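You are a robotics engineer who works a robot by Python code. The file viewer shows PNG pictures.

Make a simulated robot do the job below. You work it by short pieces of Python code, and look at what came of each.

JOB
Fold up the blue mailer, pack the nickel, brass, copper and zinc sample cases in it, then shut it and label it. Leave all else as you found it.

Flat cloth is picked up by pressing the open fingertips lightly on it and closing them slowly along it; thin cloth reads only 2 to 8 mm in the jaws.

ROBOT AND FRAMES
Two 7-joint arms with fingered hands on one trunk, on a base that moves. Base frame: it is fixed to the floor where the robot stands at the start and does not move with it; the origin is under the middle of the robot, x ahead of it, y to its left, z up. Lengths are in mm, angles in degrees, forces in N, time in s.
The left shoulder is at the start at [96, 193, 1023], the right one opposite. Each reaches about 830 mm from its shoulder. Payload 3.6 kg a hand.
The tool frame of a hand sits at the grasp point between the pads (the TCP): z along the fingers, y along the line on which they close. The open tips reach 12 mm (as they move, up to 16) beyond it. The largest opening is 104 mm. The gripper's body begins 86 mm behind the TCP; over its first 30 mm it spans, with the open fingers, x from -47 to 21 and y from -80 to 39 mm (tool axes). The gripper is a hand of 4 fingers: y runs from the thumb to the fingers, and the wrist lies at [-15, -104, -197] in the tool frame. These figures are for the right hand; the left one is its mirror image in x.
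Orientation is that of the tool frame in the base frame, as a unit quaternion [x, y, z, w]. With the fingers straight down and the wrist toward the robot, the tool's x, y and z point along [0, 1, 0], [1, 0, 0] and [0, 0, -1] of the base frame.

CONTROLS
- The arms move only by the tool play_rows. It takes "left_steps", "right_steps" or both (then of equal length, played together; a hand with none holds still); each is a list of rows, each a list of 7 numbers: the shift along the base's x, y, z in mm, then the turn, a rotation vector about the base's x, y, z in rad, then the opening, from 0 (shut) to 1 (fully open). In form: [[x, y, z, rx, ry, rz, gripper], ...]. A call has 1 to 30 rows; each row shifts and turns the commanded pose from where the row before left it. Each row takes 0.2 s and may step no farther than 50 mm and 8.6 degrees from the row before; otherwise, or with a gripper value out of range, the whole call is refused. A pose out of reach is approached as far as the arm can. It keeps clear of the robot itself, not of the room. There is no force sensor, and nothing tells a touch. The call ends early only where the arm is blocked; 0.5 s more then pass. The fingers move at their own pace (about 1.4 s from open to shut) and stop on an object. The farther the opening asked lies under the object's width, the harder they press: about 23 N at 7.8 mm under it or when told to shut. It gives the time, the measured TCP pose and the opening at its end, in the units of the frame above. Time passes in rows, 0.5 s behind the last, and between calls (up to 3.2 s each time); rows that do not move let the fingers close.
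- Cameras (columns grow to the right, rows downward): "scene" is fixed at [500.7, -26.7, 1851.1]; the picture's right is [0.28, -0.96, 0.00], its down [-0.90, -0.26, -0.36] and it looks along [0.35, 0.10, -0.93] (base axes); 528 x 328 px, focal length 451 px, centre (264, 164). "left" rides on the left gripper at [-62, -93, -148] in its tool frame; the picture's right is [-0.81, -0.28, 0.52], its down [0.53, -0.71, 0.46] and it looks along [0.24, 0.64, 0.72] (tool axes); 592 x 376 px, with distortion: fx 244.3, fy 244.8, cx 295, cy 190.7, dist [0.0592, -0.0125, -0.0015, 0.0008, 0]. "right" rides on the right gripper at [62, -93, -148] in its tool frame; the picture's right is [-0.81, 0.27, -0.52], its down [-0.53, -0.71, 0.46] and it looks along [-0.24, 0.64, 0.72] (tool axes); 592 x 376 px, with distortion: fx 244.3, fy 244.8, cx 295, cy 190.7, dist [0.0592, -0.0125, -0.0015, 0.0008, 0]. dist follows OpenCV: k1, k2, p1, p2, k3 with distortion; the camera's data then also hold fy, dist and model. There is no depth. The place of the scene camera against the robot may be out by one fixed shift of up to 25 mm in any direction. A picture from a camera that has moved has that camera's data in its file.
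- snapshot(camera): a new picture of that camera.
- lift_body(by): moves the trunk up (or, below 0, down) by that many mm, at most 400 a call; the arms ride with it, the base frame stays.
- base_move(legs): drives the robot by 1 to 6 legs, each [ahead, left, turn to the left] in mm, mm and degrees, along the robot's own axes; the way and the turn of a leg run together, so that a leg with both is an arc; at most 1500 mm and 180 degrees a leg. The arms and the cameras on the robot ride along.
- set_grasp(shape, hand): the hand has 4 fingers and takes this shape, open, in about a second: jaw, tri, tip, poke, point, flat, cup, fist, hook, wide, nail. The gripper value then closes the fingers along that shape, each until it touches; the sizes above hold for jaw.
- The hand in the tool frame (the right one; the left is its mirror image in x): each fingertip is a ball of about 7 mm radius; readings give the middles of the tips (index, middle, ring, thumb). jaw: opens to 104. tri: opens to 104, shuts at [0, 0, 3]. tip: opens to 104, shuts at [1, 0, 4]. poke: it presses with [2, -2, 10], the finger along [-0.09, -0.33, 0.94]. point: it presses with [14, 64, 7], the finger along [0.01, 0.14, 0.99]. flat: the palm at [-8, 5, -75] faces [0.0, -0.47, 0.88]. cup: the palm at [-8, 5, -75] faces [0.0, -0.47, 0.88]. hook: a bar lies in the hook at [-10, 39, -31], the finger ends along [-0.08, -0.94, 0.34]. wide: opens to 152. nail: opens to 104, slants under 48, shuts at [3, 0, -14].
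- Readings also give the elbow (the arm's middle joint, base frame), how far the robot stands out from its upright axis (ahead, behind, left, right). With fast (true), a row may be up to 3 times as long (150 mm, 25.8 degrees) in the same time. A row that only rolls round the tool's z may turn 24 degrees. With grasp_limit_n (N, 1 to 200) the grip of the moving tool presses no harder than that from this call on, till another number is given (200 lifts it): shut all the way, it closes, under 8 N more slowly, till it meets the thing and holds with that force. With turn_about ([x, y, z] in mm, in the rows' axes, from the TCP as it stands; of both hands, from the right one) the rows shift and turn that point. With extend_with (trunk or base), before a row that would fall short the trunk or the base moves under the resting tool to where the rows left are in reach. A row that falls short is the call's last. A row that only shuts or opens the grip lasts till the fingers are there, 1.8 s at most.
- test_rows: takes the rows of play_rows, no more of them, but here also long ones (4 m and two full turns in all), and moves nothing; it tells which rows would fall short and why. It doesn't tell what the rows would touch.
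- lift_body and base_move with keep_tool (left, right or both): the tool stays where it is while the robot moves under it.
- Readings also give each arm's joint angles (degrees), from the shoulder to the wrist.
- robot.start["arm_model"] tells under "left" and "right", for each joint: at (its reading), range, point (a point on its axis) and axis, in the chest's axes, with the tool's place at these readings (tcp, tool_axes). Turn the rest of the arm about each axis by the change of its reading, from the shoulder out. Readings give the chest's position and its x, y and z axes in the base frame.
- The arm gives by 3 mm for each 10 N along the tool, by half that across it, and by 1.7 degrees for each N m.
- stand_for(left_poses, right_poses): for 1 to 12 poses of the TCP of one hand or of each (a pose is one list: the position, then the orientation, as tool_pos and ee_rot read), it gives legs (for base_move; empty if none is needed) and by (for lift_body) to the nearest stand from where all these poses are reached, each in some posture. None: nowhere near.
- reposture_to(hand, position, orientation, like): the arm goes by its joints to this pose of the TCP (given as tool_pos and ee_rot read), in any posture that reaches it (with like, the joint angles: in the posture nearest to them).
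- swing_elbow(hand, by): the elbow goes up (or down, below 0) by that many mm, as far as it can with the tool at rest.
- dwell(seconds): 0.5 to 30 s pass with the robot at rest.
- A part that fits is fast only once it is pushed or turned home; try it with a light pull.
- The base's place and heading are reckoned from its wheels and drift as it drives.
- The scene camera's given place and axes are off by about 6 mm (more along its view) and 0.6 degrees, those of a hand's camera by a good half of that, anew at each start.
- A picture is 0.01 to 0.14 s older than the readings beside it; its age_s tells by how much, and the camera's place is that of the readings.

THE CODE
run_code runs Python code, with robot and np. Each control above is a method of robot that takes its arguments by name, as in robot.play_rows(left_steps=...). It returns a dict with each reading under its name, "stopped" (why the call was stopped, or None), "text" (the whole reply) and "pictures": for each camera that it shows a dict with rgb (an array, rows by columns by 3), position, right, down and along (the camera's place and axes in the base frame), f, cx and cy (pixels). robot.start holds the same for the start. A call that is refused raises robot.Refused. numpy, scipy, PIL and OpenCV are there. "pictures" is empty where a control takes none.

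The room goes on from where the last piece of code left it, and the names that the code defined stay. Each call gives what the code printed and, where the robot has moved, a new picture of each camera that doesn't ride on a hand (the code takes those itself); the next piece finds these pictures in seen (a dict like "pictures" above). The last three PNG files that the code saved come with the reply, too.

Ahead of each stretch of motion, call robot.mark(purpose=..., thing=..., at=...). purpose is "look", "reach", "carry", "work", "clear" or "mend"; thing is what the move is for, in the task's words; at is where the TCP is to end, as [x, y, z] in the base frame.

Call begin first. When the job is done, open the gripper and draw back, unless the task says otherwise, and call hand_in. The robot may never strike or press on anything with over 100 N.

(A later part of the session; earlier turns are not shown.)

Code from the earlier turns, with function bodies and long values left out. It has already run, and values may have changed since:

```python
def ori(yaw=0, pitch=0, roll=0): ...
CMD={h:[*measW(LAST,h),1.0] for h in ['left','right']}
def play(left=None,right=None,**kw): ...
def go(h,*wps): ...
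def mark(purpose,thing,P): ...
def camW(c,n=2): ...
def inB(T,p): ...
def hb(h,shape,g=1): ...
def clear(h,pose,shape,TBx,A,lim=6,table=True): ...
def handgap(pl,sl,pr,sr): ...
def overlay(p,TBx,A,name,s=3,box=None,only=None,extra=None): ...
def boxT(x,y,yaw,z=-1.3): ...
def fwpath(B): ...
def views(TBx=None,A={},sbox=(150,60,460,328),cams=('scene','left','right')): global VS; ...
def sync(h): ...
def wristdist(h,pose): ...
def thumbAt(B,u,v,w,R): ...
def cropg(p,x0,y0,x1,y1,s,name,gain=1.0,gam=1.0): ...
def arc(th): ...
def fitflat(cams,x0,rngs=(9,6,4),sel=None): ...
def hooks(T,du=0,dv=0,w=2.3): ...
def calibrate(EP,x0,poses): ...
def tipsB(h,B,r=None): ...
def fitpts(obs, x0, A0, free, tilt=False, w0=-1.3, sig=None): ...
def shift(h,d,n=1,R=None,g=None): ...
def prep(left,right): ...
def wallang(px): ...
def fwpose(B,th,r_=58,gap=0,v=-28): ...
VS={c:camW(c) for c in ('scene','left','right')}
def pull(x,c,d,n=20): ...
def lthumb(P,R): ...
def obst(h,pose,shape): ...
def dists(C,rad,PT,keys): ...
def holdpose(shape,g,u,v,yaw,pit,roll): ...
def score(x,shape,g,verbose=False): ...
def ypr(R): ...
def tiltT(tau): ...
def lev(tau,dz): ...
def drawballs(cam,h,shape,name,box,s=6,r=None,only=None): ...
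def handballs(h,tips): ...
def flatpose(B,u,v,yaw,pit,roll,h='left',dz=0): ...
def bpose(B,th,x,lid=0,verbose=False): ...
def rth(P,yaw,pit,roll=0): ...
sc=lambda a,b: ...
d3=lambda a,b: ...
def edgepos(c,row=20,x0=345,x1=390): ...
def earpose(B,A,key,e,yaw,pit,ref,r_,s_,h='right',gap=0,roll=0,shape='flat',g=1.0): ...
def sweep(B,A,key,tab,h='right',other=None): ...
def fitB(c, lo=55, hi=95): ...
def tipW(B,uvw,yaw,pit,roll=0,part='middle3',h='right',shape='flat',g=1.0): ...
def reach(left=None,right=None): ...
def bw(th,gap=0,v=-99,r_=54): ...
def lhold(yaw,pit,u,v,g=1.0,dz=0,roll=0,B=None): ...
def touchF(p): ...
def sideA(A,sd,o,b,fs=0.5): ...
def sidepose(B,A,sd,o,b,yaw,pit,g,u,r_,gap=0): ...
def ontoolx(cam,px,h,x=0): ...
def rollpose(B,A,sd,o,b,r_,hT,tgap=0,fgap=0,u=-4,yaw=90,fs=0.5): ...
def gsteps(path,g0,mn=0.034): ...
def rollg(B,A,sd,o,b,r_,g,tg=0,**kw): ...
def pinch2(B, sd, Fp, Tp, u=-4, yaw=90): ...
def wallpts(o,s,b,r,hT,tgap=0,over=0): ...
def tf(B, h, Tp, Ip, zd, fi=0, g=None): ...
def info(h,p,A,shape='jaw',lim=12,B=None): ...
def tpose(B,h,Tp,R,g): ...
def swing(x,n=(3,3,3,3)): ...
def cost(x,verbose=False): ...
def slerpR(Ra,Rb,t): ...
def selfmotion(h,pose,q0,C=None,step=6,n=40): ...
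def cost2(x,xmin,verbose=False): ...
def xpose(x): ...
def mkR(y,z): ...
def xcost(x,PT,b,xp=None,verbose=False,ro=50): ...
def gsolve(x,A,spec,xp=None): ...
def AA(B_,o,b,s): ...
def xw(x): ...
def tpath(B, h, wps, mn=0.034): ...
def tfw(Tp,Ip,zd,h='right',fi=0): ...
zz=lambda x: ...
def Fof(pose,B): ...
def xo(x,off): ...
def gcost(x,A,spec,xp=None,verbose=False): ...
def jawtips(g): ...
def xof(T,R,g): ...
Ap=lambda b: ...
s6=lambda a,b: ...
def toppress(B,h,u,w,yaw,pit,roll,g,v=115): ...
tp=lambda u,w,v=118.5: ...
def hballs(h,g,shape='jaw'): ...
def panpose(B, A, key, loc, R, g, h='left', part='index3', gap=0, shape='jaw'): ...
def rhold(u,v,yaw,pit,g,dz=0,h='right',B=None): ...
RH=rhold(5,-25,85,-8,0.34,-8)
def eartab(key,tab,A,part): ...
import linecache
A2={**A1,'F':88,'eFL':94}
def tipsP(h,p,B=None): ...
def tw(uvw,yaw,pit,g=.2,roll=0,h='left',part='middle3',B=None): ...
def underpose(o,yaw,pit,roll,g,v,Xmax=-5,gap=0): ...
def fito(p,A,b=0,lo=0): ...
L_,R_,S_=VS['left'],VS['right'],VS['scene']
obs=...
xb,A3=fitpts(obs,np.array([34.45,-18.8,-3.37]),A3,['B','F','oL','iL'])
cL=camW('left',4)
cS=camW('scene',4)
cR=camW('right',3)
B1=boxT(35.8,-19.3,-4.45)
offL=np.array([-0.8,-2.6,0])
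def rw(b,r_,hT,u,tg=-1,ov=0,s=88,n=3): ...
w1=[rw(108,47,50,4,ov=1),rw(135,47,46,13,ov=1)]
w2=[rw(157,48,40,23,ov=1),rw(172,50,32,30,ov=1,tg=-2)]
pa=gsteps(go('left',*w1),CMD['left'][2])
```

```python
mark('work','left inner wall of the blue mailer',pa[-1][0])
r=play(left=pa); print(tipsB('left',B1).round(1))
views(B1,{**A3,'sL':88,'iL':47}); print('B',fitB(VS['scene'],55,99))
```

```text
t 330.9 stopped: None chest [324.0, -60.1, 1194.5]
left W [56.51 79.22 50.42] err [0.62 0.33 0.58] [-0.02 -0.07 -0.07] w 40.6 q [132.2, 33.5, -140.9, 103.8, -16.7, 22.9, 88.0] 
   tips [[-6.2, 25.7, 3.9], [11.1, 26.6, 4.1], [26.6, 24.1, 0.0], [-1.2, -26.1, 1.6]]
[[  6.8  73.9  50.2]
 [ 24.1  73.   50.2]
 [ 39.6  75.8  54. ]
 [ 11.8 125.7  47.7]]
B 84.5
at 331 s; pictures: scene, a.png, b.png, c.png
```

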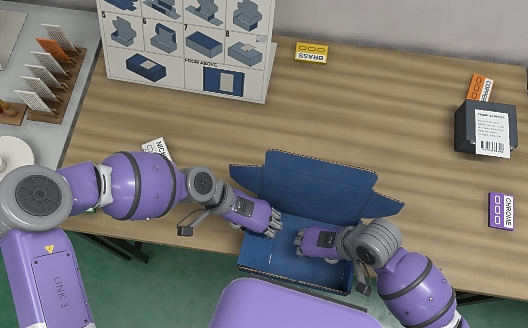

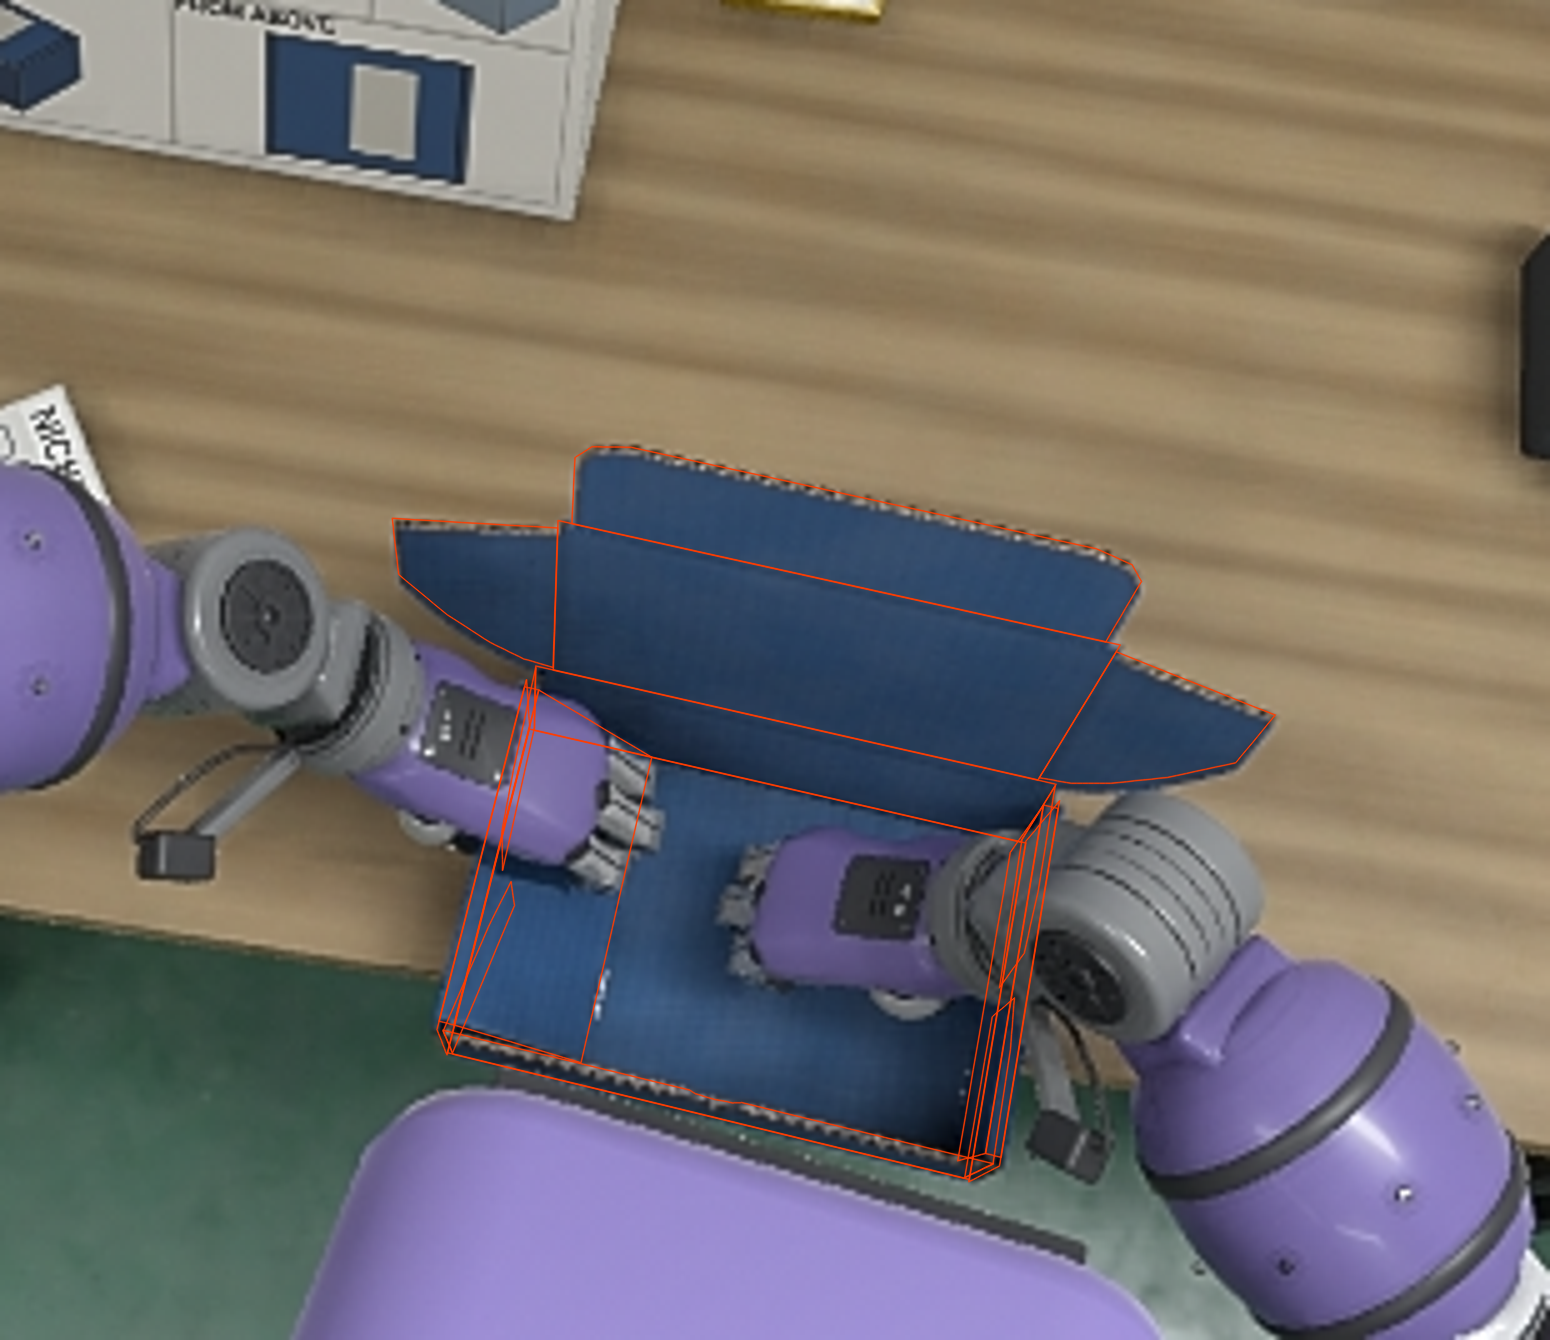

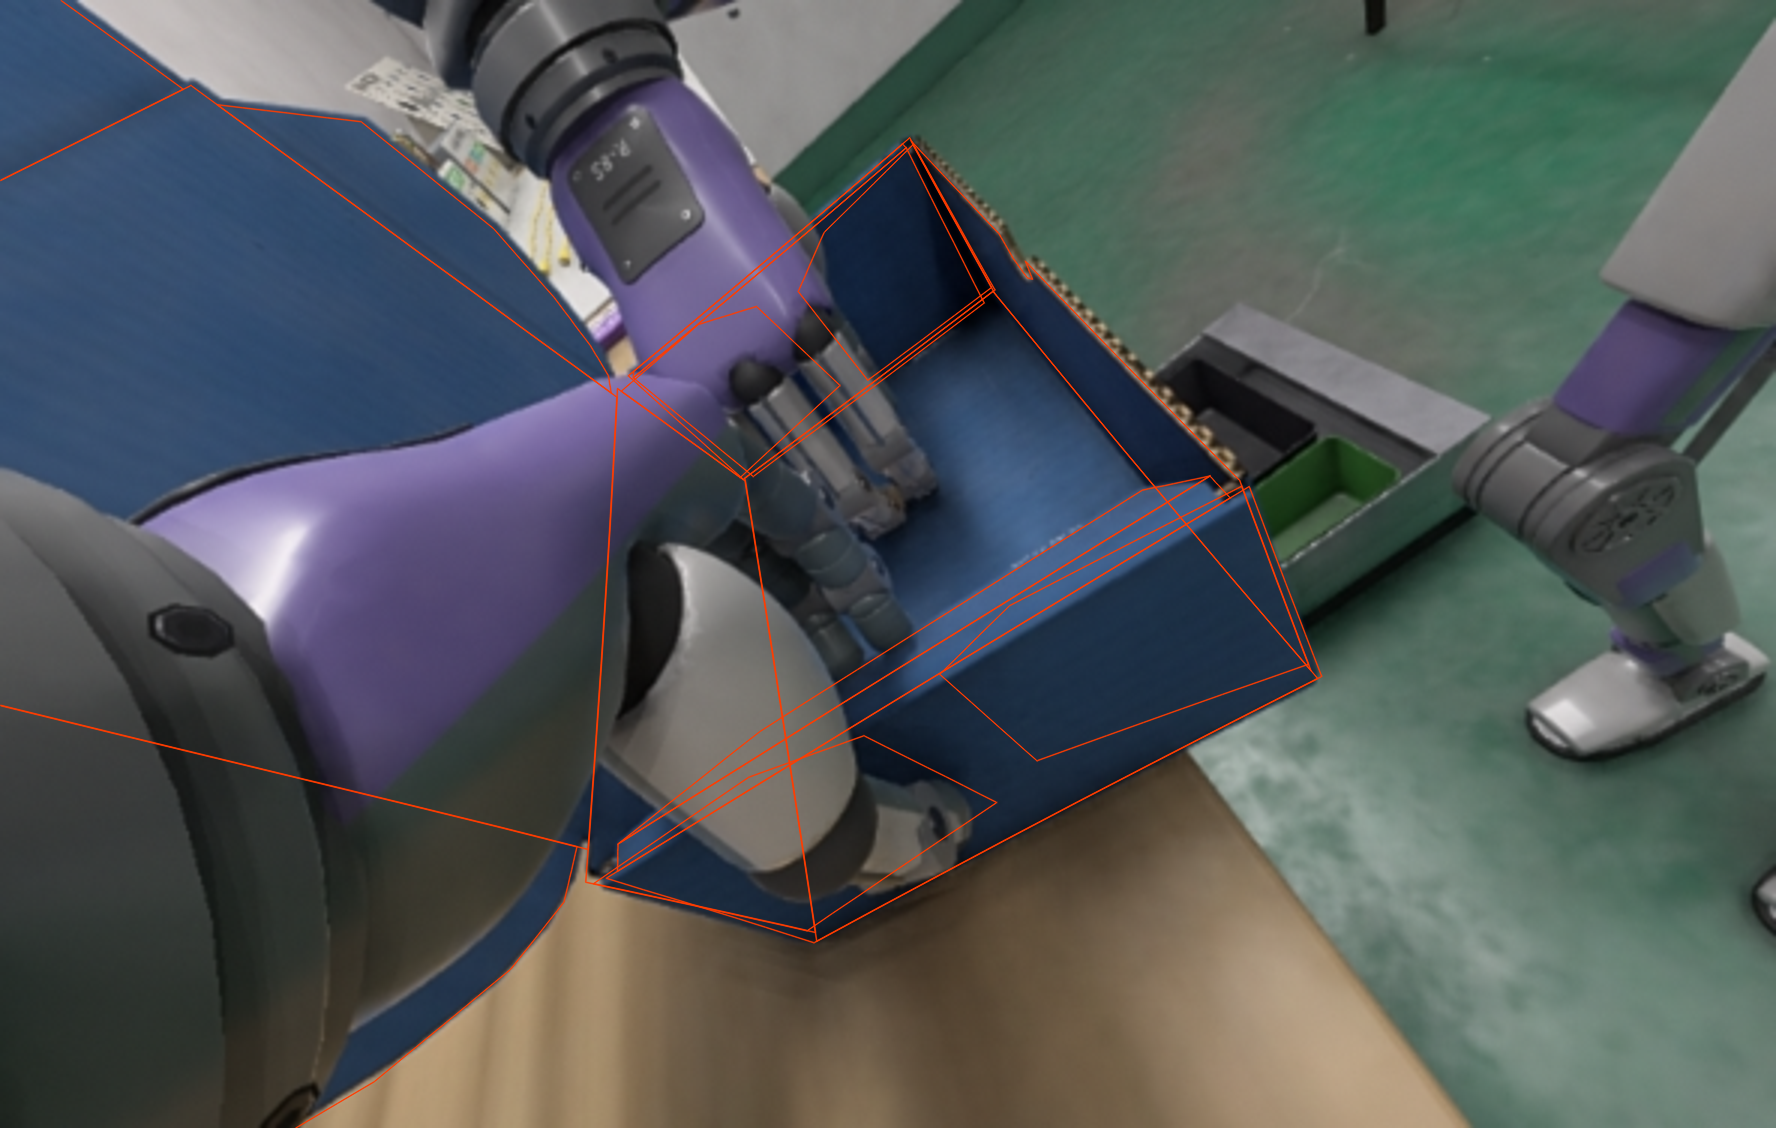

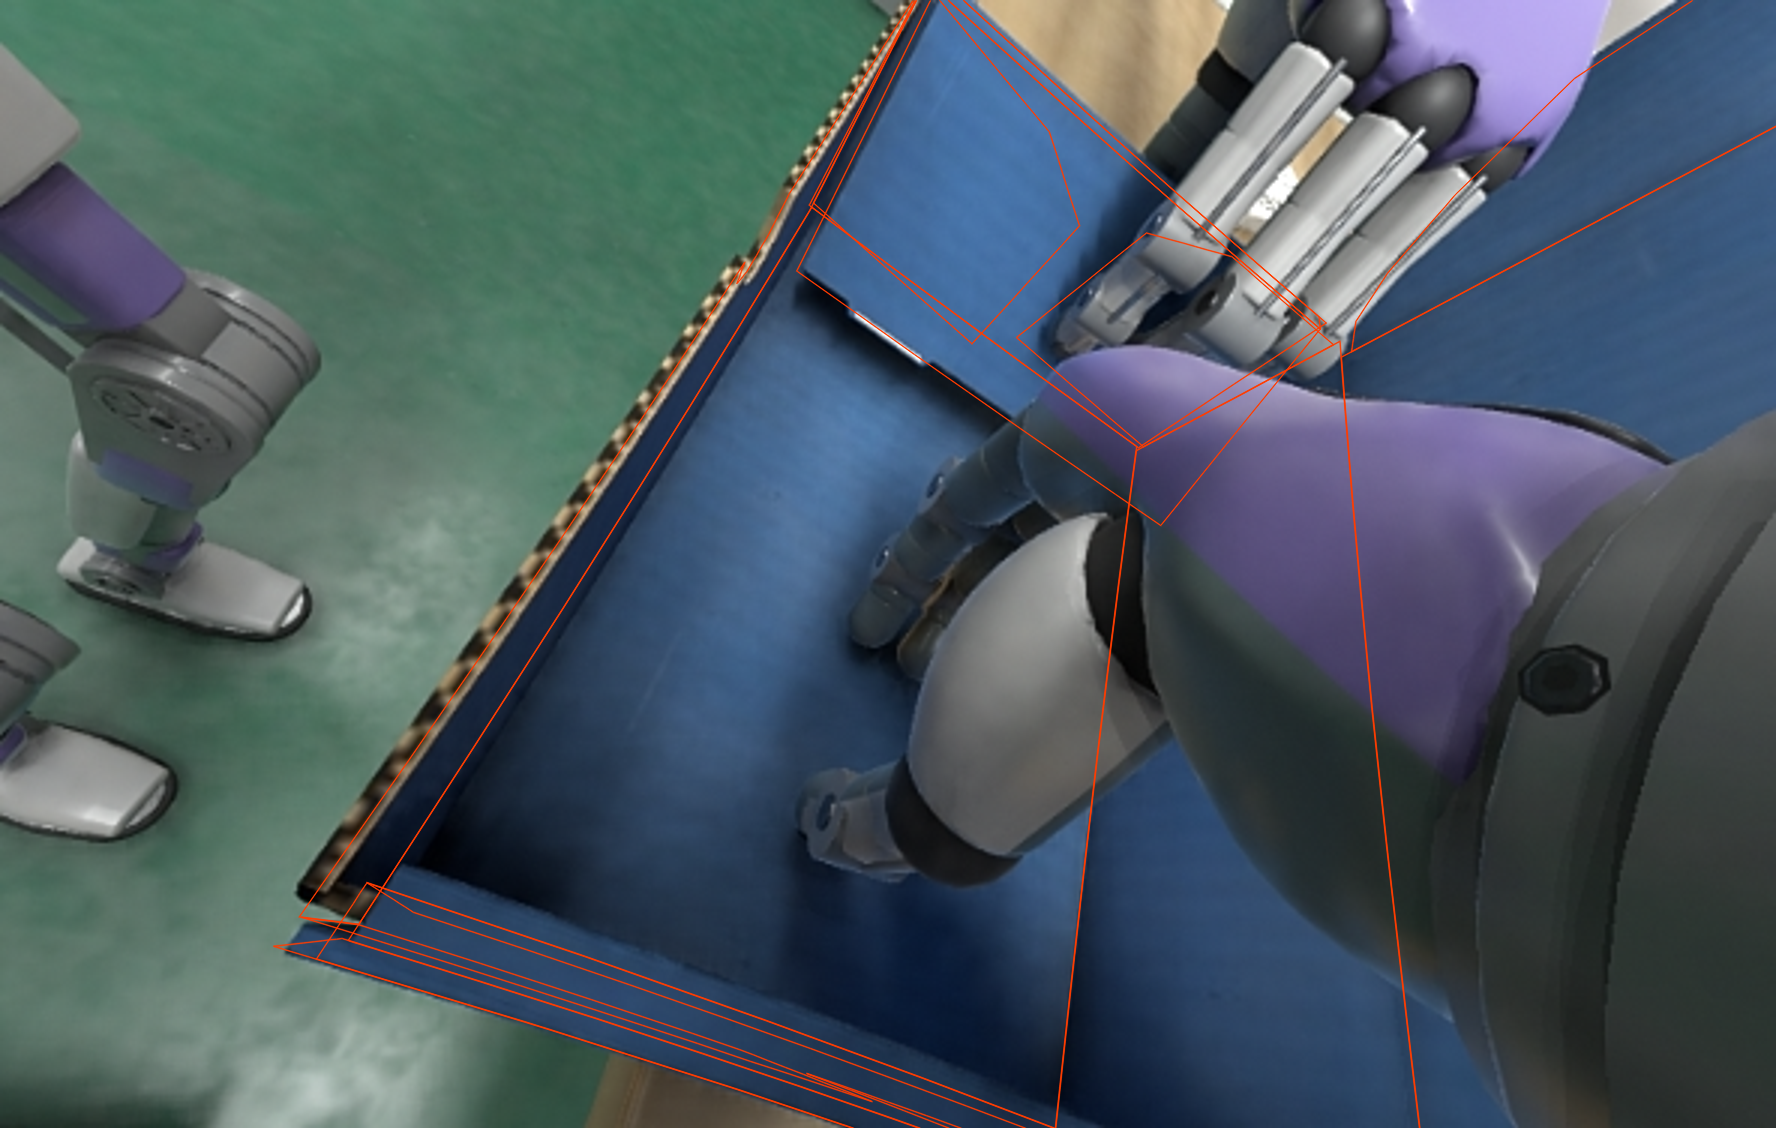

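```python
offL=np.array([-0.6,-0.8,0])
w2=[rw(157,48,40,23,ov=1,tg=-2),rw(172,50,32,30,ov=1,tg=-3)]
RpL=B1[:3,:3]@ori(-90,1,0)
PL=inB(B1,[32,115.0,28])+[-0.6,-0.4,0]
pb=gsteps(go('left',*w2,(PL,RpL,0.0,3)),CMD['left'][2]); pb[-1]=(PL,RpL,0.0); pb.append((PL,RpL,0.0))
print([round(p[2],2) for p in pb]); print(info('left',pb[-1],{**A3,'sL':90,'iL':90},lim=14)); t=reach(left=pb); print(t)
if t.startswith('every'):
    mark('work','left inner wall of the blue mailer, against the ears',pb[-1][0])
    r=play(left=pb); print(tipsB('left',B1).round(1))
    cL=camW('left',2); cS=camW('scene',2); cR=camW('right',3); print('B',fitB(cS,55,99))
    A3.update(sL=89,iL=91)
    overlay(cL,B1,A3,'a.png',s=3); cropg(cS,228,185,300,285,12,'b.png',gain=1.6,gam=0.8); cropg(cR,250,0,470,170,6,'c.png',gain=1.4,gam=0.7)
```

```text
157 -3 P[67. 86. 40.] g0.24 wr[ 89. 176. 243.] wd426 {'eBL': (2.4, 'th3', 'out'), 'oL': (-2.2, 'th3', 'out'), 'iL': (-2.2, 'index3', 'out')} {} 44.9 [[34.0, 88.0, 37.0], [23.0, 126.0, 40.0]]
172 -3 P[74. 90. 33.] g0.12 wr[ 96. 180. 236.] wd435 {'eBL': (1.3, 'th3', 'out'), 'oL': (-3.0, 'th3', 'out'), 'iL': (-1.6, 'index3', 'out')} {} 50.9 [[41.0, 99.0, 29.0], [30.0, 125.0, 32.0]]
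[0.33, 0.29, 0.24, 0.2, 0.16, 0.12, 0.08, 0.04, 0.0, 0.0]
P[76. 92. 27.] g0.00 wr[ 99. 198. 222.] wd441 {'B': (13.0, 'ring1', 'in'), 'lid': (10.6, 'palm', 'in'), 'eBL': (-1.8, 'th3', 'out'), 'oL': (-6.0, 'th3', 'out'), 'sL': (7.8, 'thball', 'out'), 'iL': (-3.5, 'middle3', 'out'), 'dL': (9.6, 'palm', 'in')} {}
every row is in reach
t 333.5 stopped: None chest [323.4, -61.2, 1197.0]
left W [74.72 90.54 33.32] err [-1.3  -1.93  6.62] [-0.02  0.15 -0.19] w 23.2 q [127.1, 32.8, -136.3, 97.7, -30.9, 26.8, 99.8] 
   tips [[-6.2, 17.6, 3.9], [11.4, 19.5, 2.9], [27.8, 17.8, -0.3], [-1.4, -13.9, 1.7]]
[[ 24.   94.9  31.1]
 [ 41.6  92.9  32. ]
 [ 58.   94.6  35.2]
 [ 28.9 126.4  32.7]]
B 84.75
at 334 s; pictures: scene, a.png, b.png, c.png
```

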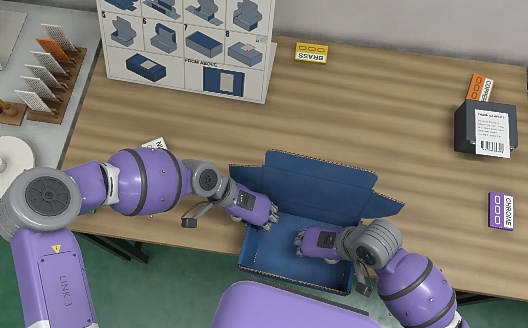

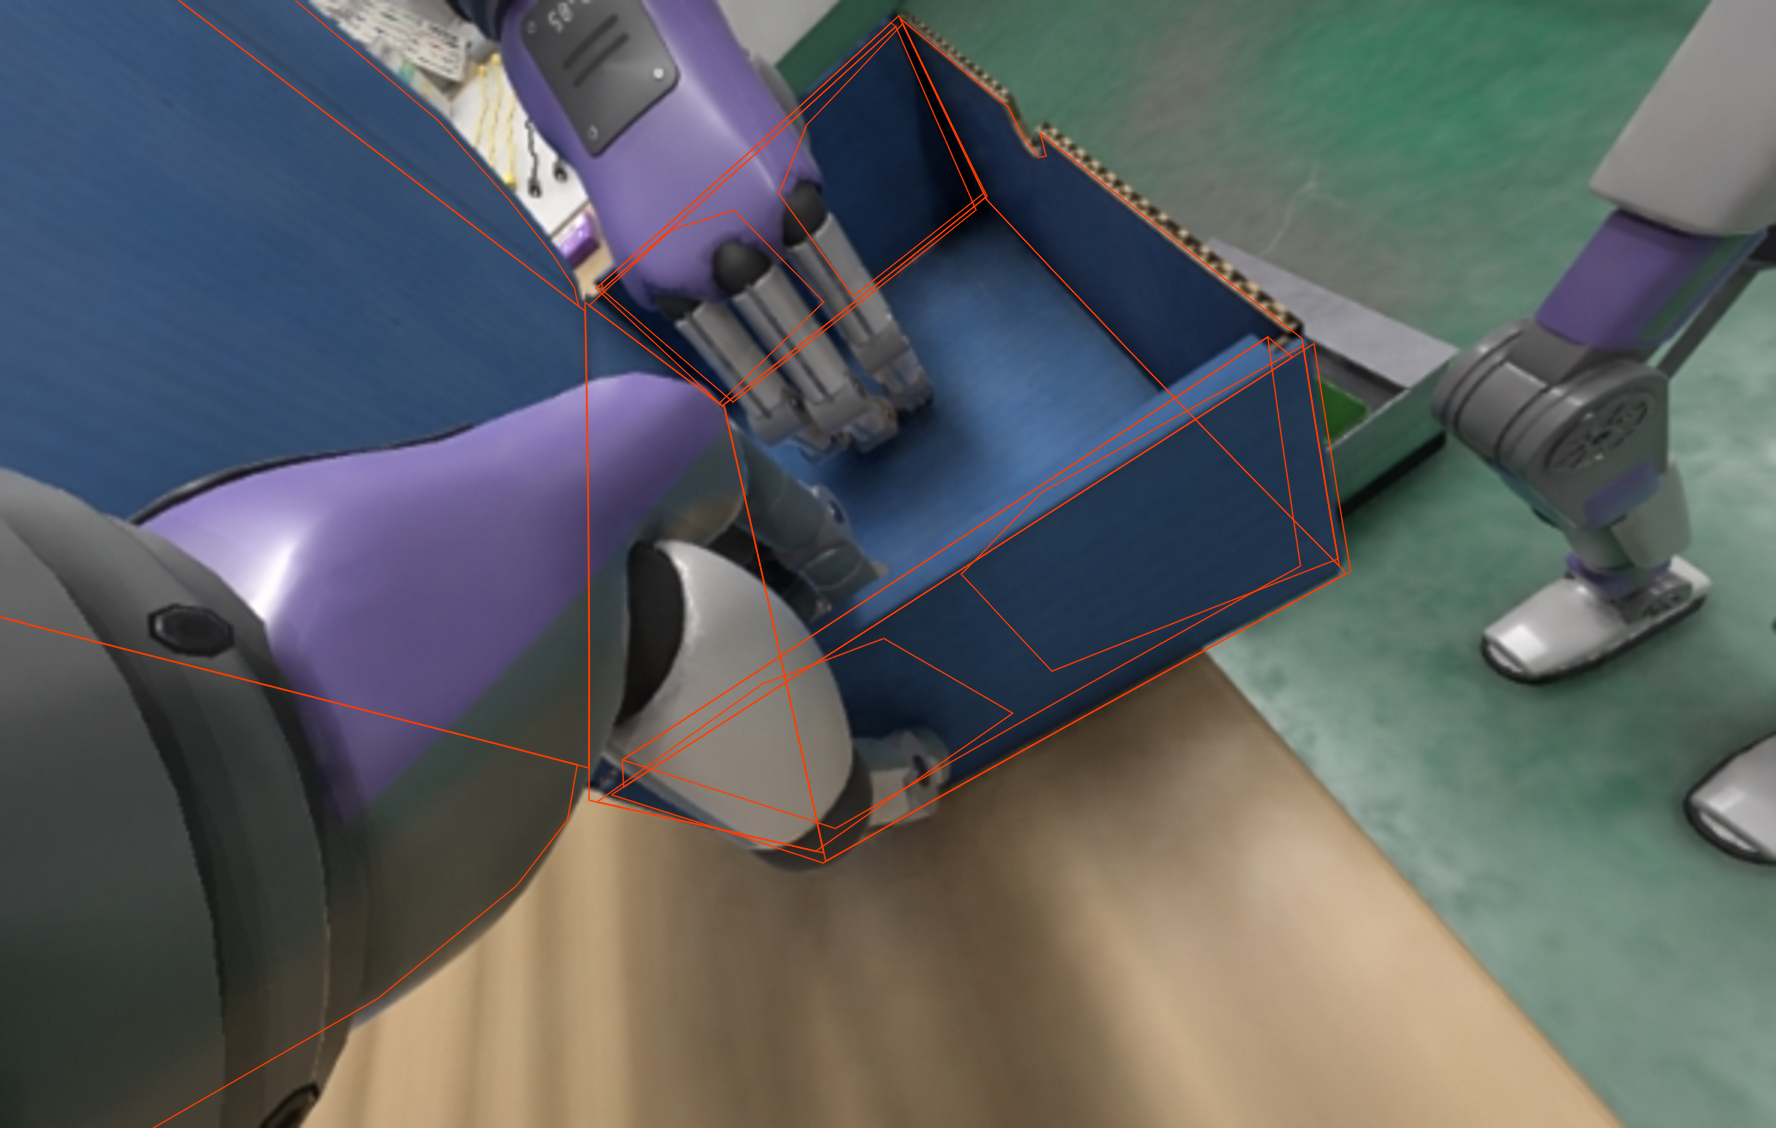

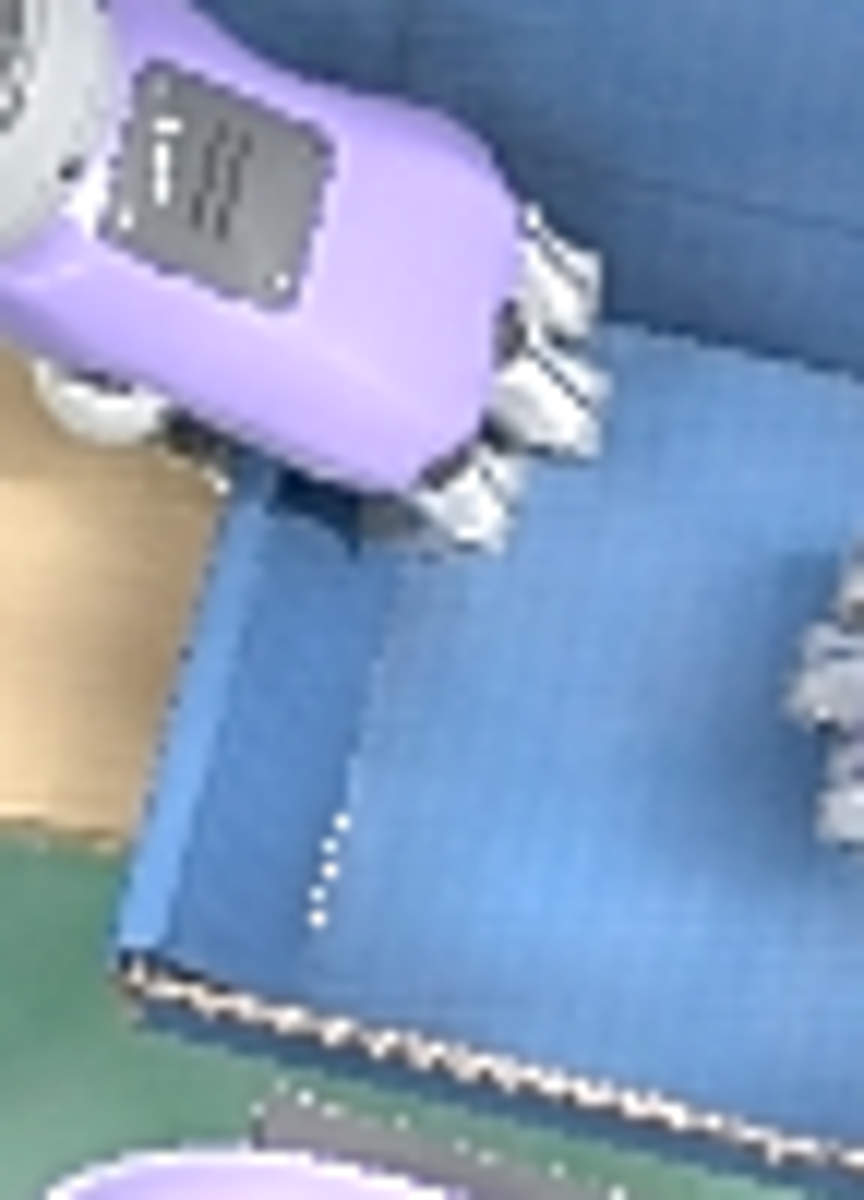

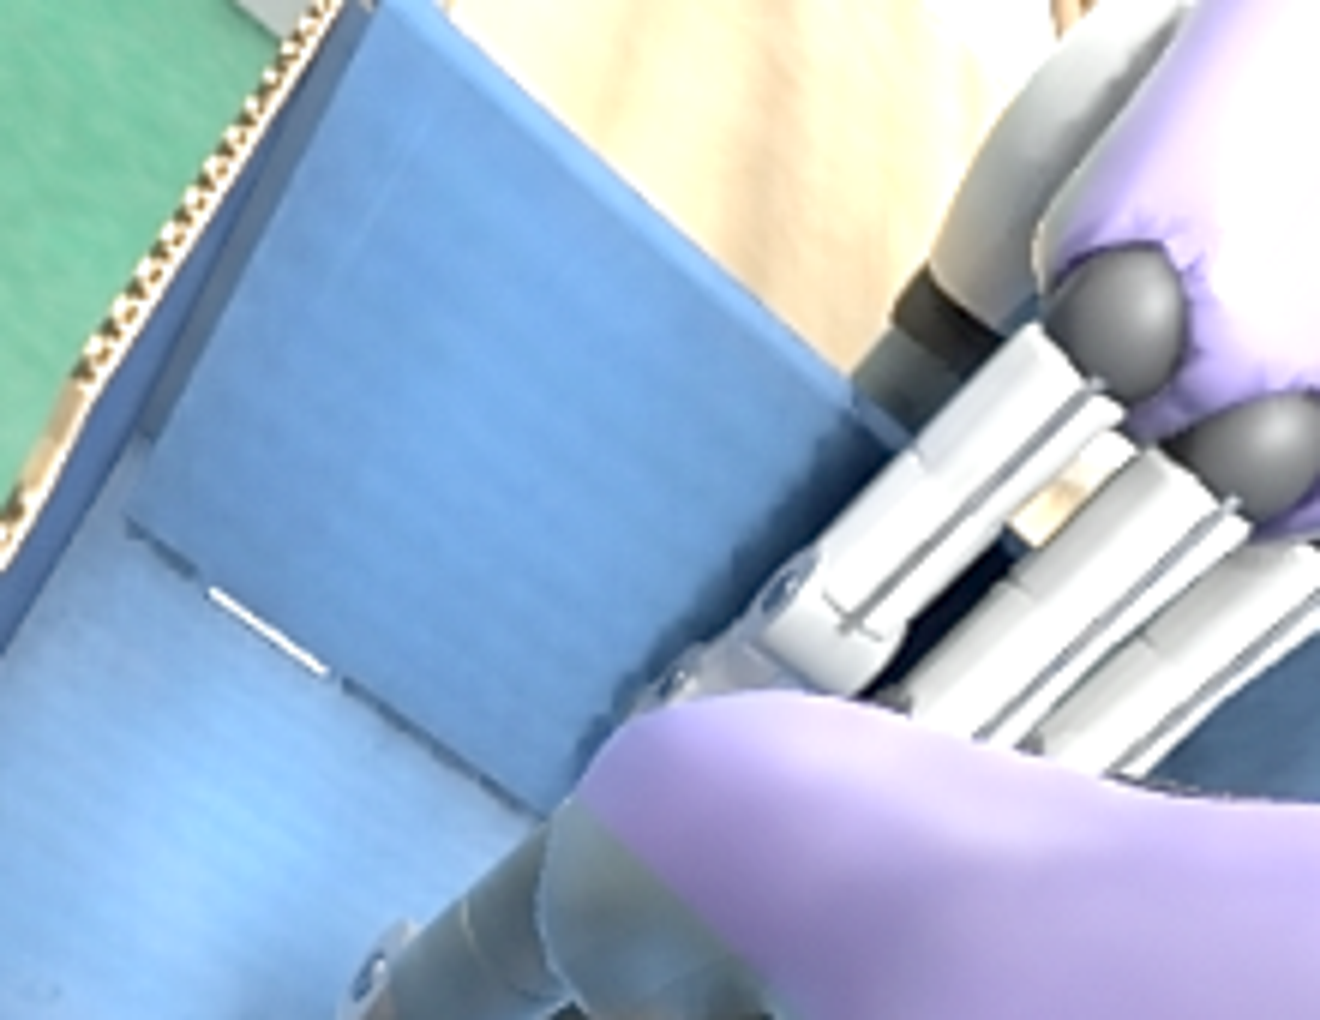

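```python
pc=go('left',shift('left',[0,0.3,7],2),shift('left',[0,0.6,12],3))
mark('work','tabs of the left inner wall',pc[-1][0])
r=play(left=pc); print(tipsB('left',B1).round(1))
cL=camW('left',2); cS=camW('scene',2); cR=camW('right',3); print('B',fitB(cS,55,99))
overlay(cL,B1,A3,'a.png',s=3,box=(150,0,500,320)); cropg(cS,228,185,300,285,12,'b.png',gain=1.6,gam=0.8); cropg(cR,250,0,470,170,6,'c.png',gain=1.4,gam=0.7)
```

```text
t 335.3 stopped: None chest [323.7, -59.6, 1195.6]
left W [74.7  94.79 34.82] err [-1.32  1.71 -3.88] [0.44 0.1  0.15] w 11.5 q [125.4, 35.2, -132.6, 98.2, -39.1, 28.8, 106.3] 
   tips [[-5.4, 12.6, 3.3], [11.3, 11.6, 3.3], [28.1, 13.5, -1.2], [-1.1, -6.8, 1.1]]
[[ 24.6 104.1  33. ]
 [ 41.3 105.2  32.9]
 [ 58.1 103.3  37.4]
 [ 28.8 123.5  35. ]]
B 84.75
at 335 s; pictures: scene, a.png, b.png, c.png
```

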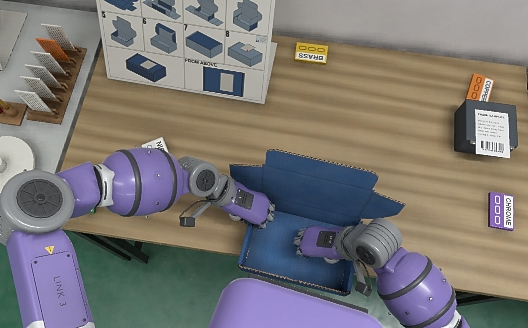

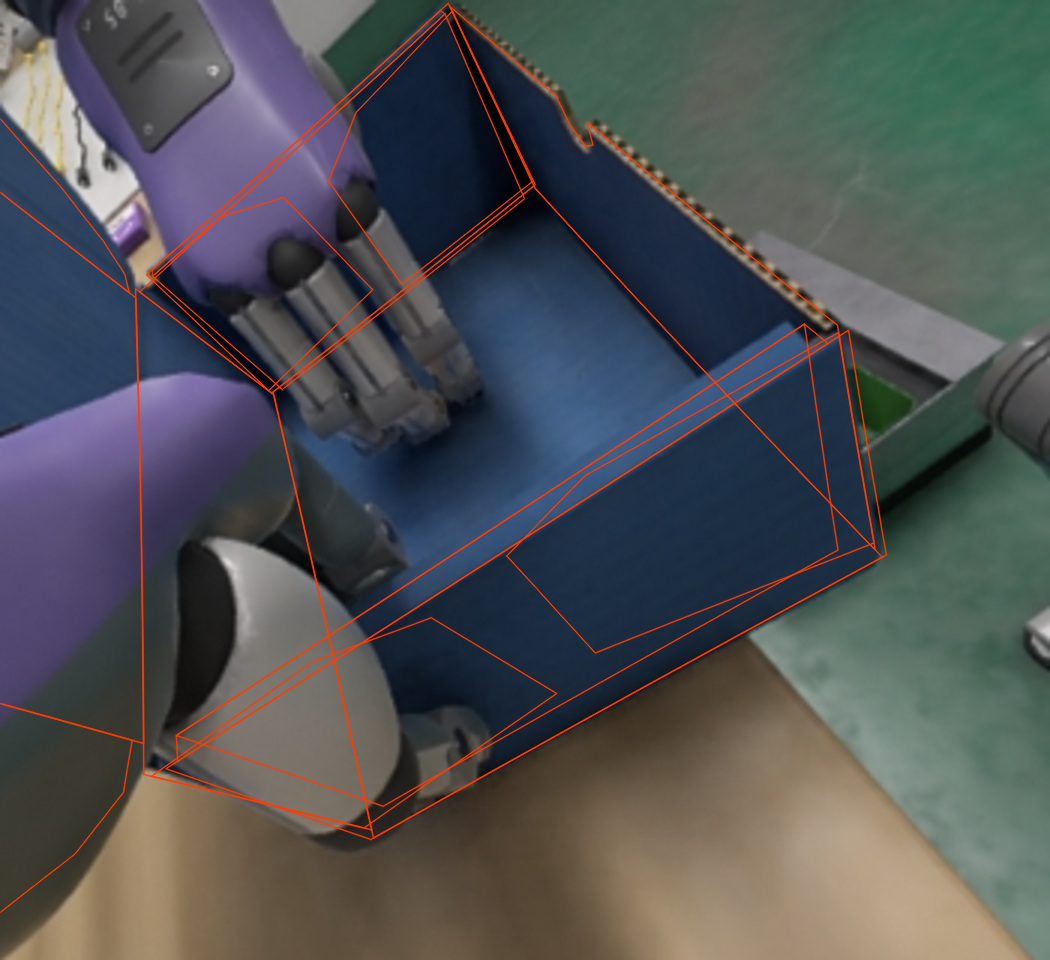

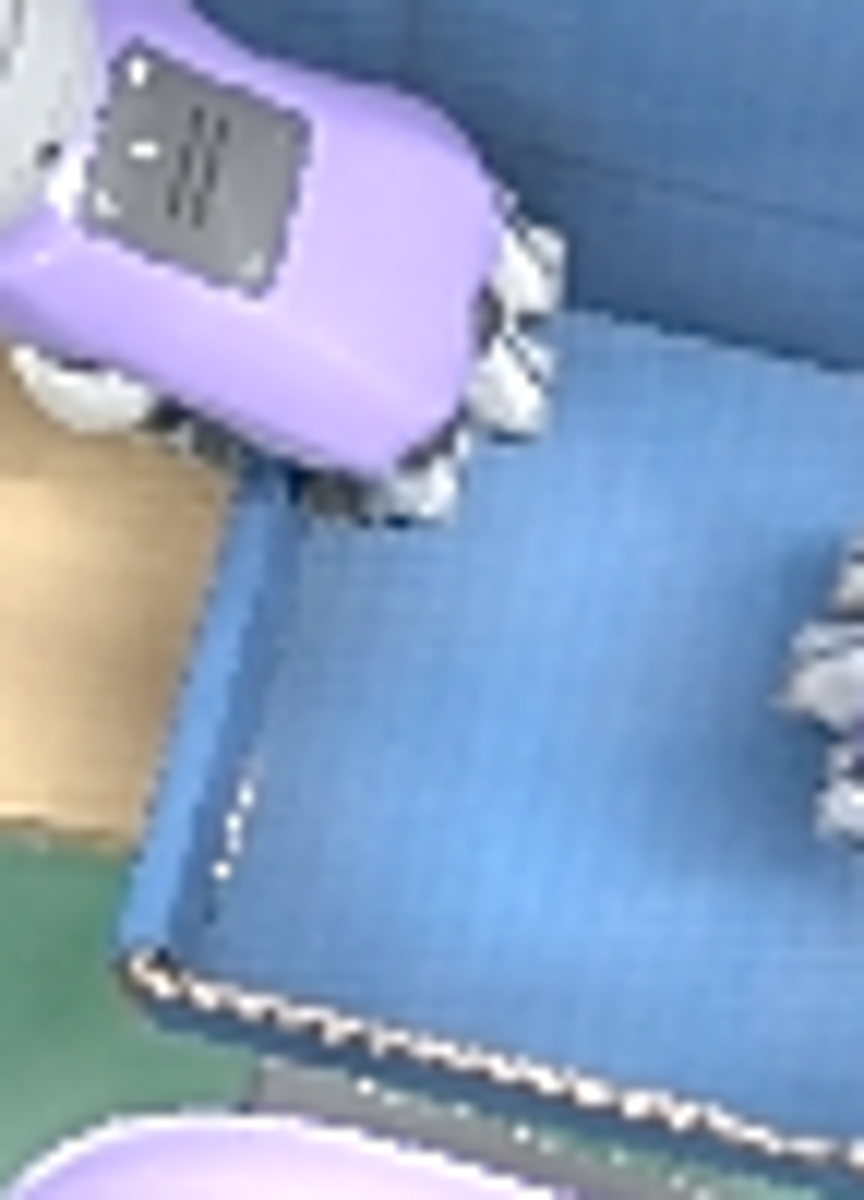

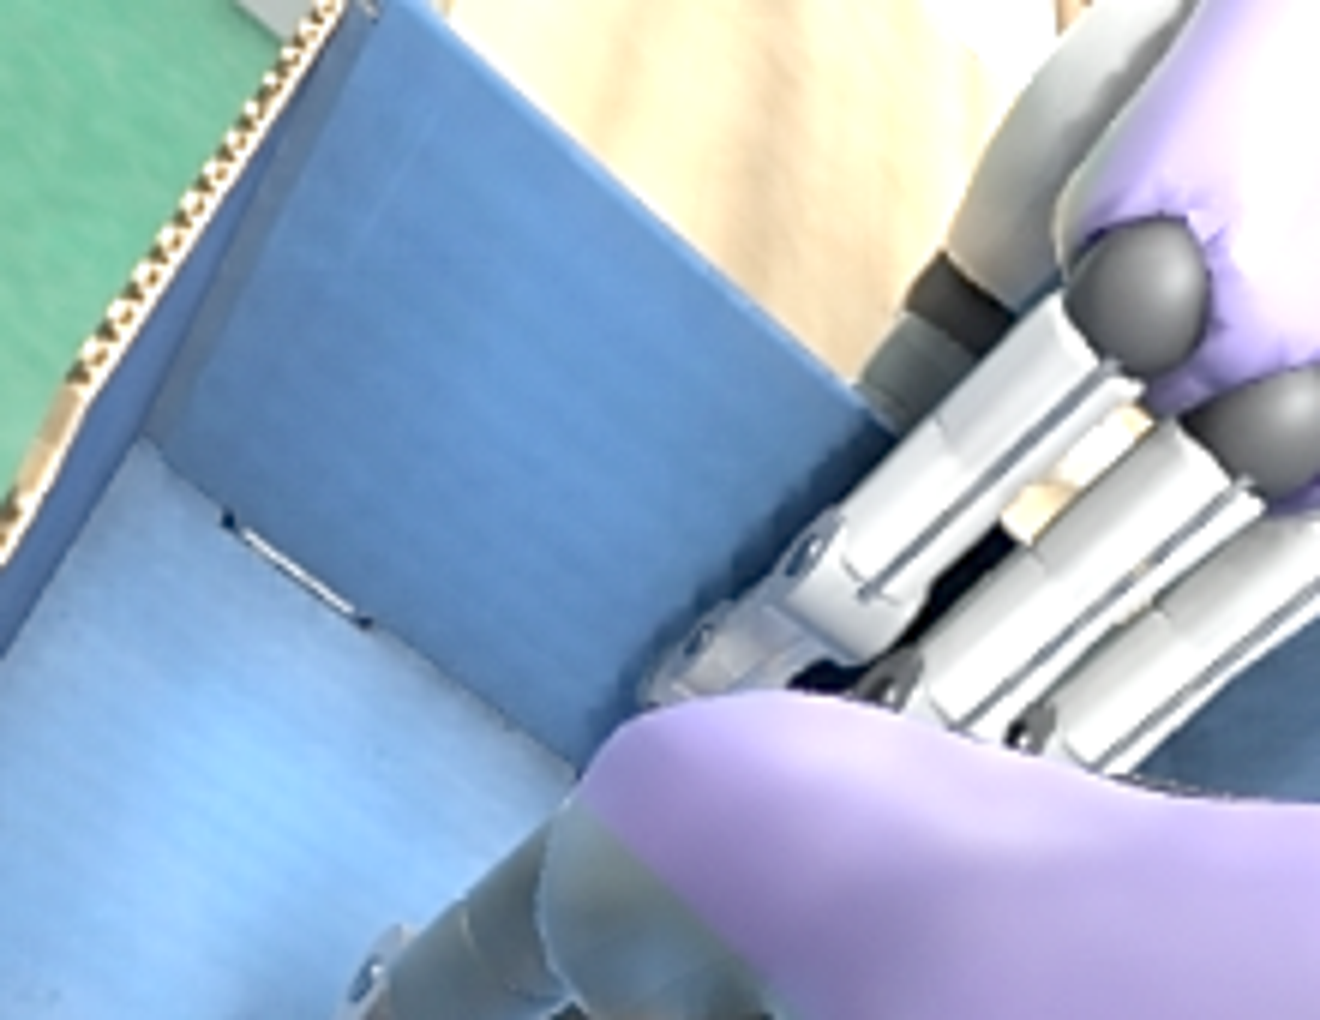

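```python
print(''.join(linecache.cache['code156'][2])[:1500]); print('....'); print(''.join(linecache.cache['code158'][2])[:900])
print(set(hb('right','jaw',.5)[1]))
B1=boxT(35.8,-19.8,-4.6)
Lp=(PL+[0,0.6,6],RpL,0.0)
hov=toppress(B1,'right',-22,101,12,20,0,0.66,v=119); prs=toppress(B1,'right',-22,75,12,20,0,0.66,v=119)
print(tipsP('right',hov).round(1)); print(info('right',hov,A3),handgap(Lp,'jaw',hov,'jaw')); print(info('right',prs,A3),handgap(Lp,'jaw',prs,'jaw'))
rp=go('right',shift('right',[0,0,45],2),(*tw((0,-20,112),72,0,.40,h='right'),3),(*tw((-18,50,128),38,14,.55,h='right'),4),(*toppress(B1,'right',-22,114,15,20,0,0.66,v=112),3),(*hov,2))
rp=gsteps(rp,CMD['right'][2])
for k,p in enumerate(rp): print(k,tipsP('right',p)[1].round(0),round(p[2],2),wristdist('right',p),clear('right',p,'jaw',B1,A3,lim=12),handgap(Lp,'jaw',p,'jaw'))
print(reach(right=rp+[prs]))
```

```text
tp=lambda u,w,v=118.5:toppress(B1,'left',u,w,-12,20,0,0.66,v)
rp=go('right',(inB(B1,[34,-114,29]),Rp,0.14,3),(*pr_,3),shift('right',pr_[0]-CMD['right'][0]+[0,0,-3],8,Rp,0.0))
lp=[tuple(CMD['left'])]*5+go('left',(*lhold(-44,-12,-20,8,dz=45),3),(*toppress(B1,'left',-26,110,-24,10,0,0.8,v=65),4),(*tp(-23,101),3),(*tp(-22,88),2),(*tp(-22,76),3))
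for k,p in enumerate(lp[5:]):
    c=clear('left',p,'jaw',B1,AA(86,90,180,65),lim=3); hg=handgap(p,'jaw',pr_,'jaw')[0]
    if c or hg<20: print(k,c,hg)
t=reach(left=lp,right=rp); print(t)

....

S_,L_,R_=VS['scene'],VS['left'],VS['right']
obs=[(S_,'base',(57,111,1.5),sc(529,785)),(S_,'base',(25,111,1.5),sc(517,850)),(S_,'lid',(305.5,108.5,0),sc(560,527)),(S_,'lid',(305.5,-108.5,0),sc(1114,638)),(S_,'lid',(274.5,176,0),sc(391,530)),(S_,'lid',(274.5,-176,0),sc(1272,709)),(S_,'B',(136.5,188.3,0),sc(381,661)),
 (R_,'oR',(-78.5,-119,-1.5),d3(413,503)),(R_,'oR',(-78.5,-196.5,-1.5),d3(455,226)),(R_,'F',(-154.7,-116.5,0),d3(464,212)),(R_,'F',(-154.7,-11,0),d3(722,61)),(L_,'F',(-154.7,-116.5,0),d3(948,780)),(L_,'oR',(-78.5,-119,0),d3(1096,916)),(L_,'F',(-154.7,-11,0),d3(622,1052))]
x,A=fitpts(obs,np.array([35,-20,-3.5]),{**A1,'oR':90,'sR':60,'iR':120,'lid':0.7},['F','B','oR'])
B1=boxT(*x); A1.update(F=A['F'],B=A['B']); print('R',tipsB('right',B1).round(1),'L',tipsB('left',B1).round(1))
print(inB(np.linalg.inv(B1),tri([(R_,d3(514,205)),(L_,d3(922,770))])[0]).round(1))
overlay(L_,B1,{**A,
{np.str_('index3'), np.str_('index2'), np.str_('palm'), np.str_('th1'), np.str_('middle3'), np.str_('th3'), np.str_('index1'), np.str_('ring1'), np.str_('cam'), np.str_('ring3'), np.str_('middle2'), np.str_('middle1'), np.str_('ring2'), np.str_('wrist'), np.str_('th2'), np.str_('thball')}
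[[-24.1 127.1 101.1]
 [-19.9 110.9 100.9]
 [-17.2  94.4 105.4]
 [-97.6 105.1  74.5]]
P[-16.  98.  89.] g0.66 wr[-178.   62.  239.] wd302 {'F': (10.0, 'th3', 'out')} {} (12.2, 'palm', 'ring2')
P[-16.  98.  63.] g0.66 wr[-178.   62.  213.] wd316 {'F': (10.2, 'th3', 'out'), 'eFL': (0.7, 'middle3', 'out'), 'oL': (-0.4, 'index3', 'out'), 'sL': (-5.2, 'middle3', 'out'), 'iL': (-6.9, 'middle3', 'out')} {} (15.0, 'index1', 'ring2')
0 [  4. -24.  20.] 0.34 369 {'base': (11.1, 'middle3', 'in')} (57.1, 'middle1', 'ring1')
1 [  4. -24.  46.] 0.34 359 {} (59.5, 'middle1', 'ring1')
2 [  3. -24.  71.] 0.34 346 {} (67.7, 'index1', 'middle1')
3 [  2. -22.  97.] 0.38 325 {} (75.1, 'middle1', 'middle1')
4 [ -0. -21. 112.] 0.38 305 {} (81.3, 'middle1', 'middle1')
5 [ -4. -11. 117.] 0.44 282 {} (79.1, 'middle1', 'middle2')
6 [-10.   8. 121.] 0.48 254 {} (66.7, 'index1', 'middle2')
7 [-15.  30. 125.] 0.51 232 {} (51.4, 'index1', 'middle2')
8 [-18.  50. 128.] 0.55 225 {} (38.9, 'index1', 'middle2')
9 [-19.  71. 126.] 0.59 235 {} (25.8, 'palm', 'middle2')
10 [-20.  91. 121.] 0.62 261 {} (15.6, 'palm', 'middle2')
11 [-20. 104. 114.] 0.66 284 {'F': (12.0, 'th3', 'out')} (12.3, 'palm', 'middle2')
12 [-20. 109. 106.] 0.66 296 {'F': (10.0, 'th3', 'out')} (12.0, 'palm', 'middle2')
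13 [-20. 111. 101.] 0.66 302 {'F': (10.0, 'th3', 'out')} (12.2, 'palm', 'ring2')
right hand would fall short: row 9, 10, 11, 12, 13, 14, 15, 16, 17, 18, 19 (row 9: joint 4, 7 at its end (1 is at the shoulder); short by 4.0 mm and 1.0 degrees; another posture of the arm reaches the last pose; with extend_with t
at 335 s; pictures: scene
```

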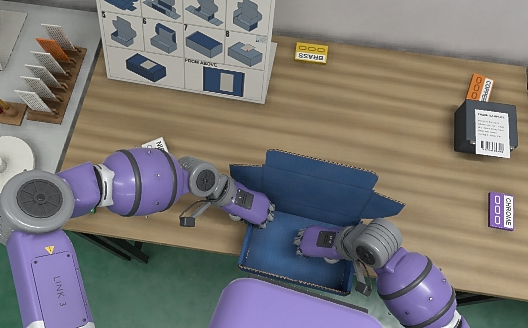

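```python
def tp(u,w,yaw,pit,g=.66,v=110.5,roll=0): return tw((u,v,w),yaw,pit,g,roll,h='right')
for yaw,pit in ((12,20),(22,20),(30,22)):
    hov=tp(-24,100,yaw,pit); prs=tp(-24,75,yaw,pit)
    rp=go('right',shift('right',[0,2,45],2),(*tw((-4,10,104),82,4,.40,h='right'),3),(*tw((-26,70,116),66,16,.52,h='right'),3),(*tw((-28,100,116),(yaw+66)/2-4,20,.62,h='right'),3),(*tp(-25,108,yaw+4,pit),3),(*hov,2))
    rp=gsteps(rp,CMD['right'][2])
    print(yaw,pit,[wristdist('right',p) for p in rp],[round(handgap(Lp,'jaw',p,'jaw')[0]) for p in rp],[(k,clear('right',p,'jaw',B1,A3,lim=7)) for k,p in enumerate(rp) if clear('right',p,'jaw',B1,A3,lim=7)])
    print('  ',info('right',prs,A3),tipsP('right',prs).round(0).tolist())
    print('  ',reach(right=rp+[prs]))
```

```text
12 20 [368, 359, 350, 338, 327, 311, 290, 269, 251, 241, 246, 259, 275, 287, 296, 301] [56, 58, 60, 60, 56, 45, 32, 24, 21, 20, 20, 18, 17, 17, 17, 17] []
   P[-20.  98.  63.] g0.66 wr[-182.   62.  213.] wd314 {'eFL': (-1.2, 'middle3', 'out'), 'oL': (-0.8, 'index3', 'out'), 'sL': (-4.9, 'middle3', 'out'), 'iL': (-6.5, 'middle3', 'out')} {} [[-28.0, 127.0, 75.0], [-24.0, 110.0, 75.0], [-21.0, 94.0, 79.0], [-102.0, 105.0, 49.0]]
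   right hand would fall short: row 12, 13, 14, 15, 16, 17, 18 (row 12: joint 4, 5, 7 at its end (1 is at the shoulder); short by 8.0 mm and 6.0 degrees; another posture of the arm reaches the last pose; with extend_with the robot lo
22 20 [368, 359, 350, 338, 327, 311, 289, 269, 253, 243, 244, 251, 260, 268, 275, 279] [56, 58, 60, 60, 56, 45, 32, 24, 21, 19, 18, 16, 15, 14, 14, 14] []
   P[-21.  91.  63.] g0.66 wr[-174.   27.  213.] wd293 {'eFL': (-1.2, 'middle3', 'out'), 'oL': (-1.7, 'index3', 'out'), 'sL': (-5.1, 'middle3', 'out'), 'iL': (-6.5, 'middle3', 'out')} {} [[-31.0, 126.0, 75.0], [-24.0, 110.0, 75.0], [-18.0, 95.0, 79.0], [-100.0, 91.0, 49.0]]
   right hand would fall short: row 12, 13, 14, 15, 16, 17, 19 (row 12: joint 4, 5, 7 at its end (1 is at the shoulder); short by 5.0 mm and 3.0 degrees; another posture of the arm reaches the last pose; with extend_with the robot lo
30 22 [368, 359, 350, 338, 327, 311, 288, 269, 254, 245, 244, 248, 253, 258, 264, 268] [56, 58, 60, 60, 56, 45, 32, 24, 21, 18, 18, 15, 14, 13, 13, 13] [(12, {'F': (5.8, 'th3', 'out')}), (13, {'F': (5.5, 'th3', 'out')}), (14, {'F': (6.1, 'th3', 'out')}), (15, {'F': (6.5, 'th3', 'out')})]
   P[-20.  85.  62.] g0.66 wr[-167.   -2.  206.] wd283 {'F': (7.9, 'th3', 'out'), 'eFL': (-1.2, 'middle3', 'out'), 'oL': (-2.8, 'index3', 'out'), 'sL': (-5.1, 'middle3', 'out'), 'iL': (-6.5, 'middle3', 'out')} {} [[-33.0, 125.0, 75.0], [-24.0, 110.0, 75.0], [-16.0, 96.0, 79.0], [-95.0, 82.0, 46.0]]
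   right hand would fall short: row 11, 12, 13, 14, 15 (row 11: joint 4, 5, 7 at its end (1 is at the shoulder); short by 12.0 mm and 7.0 degrees; another posture of the arm reaches the last pose; with extend_with the robot looks for
at 335 s; pictures: scene
```

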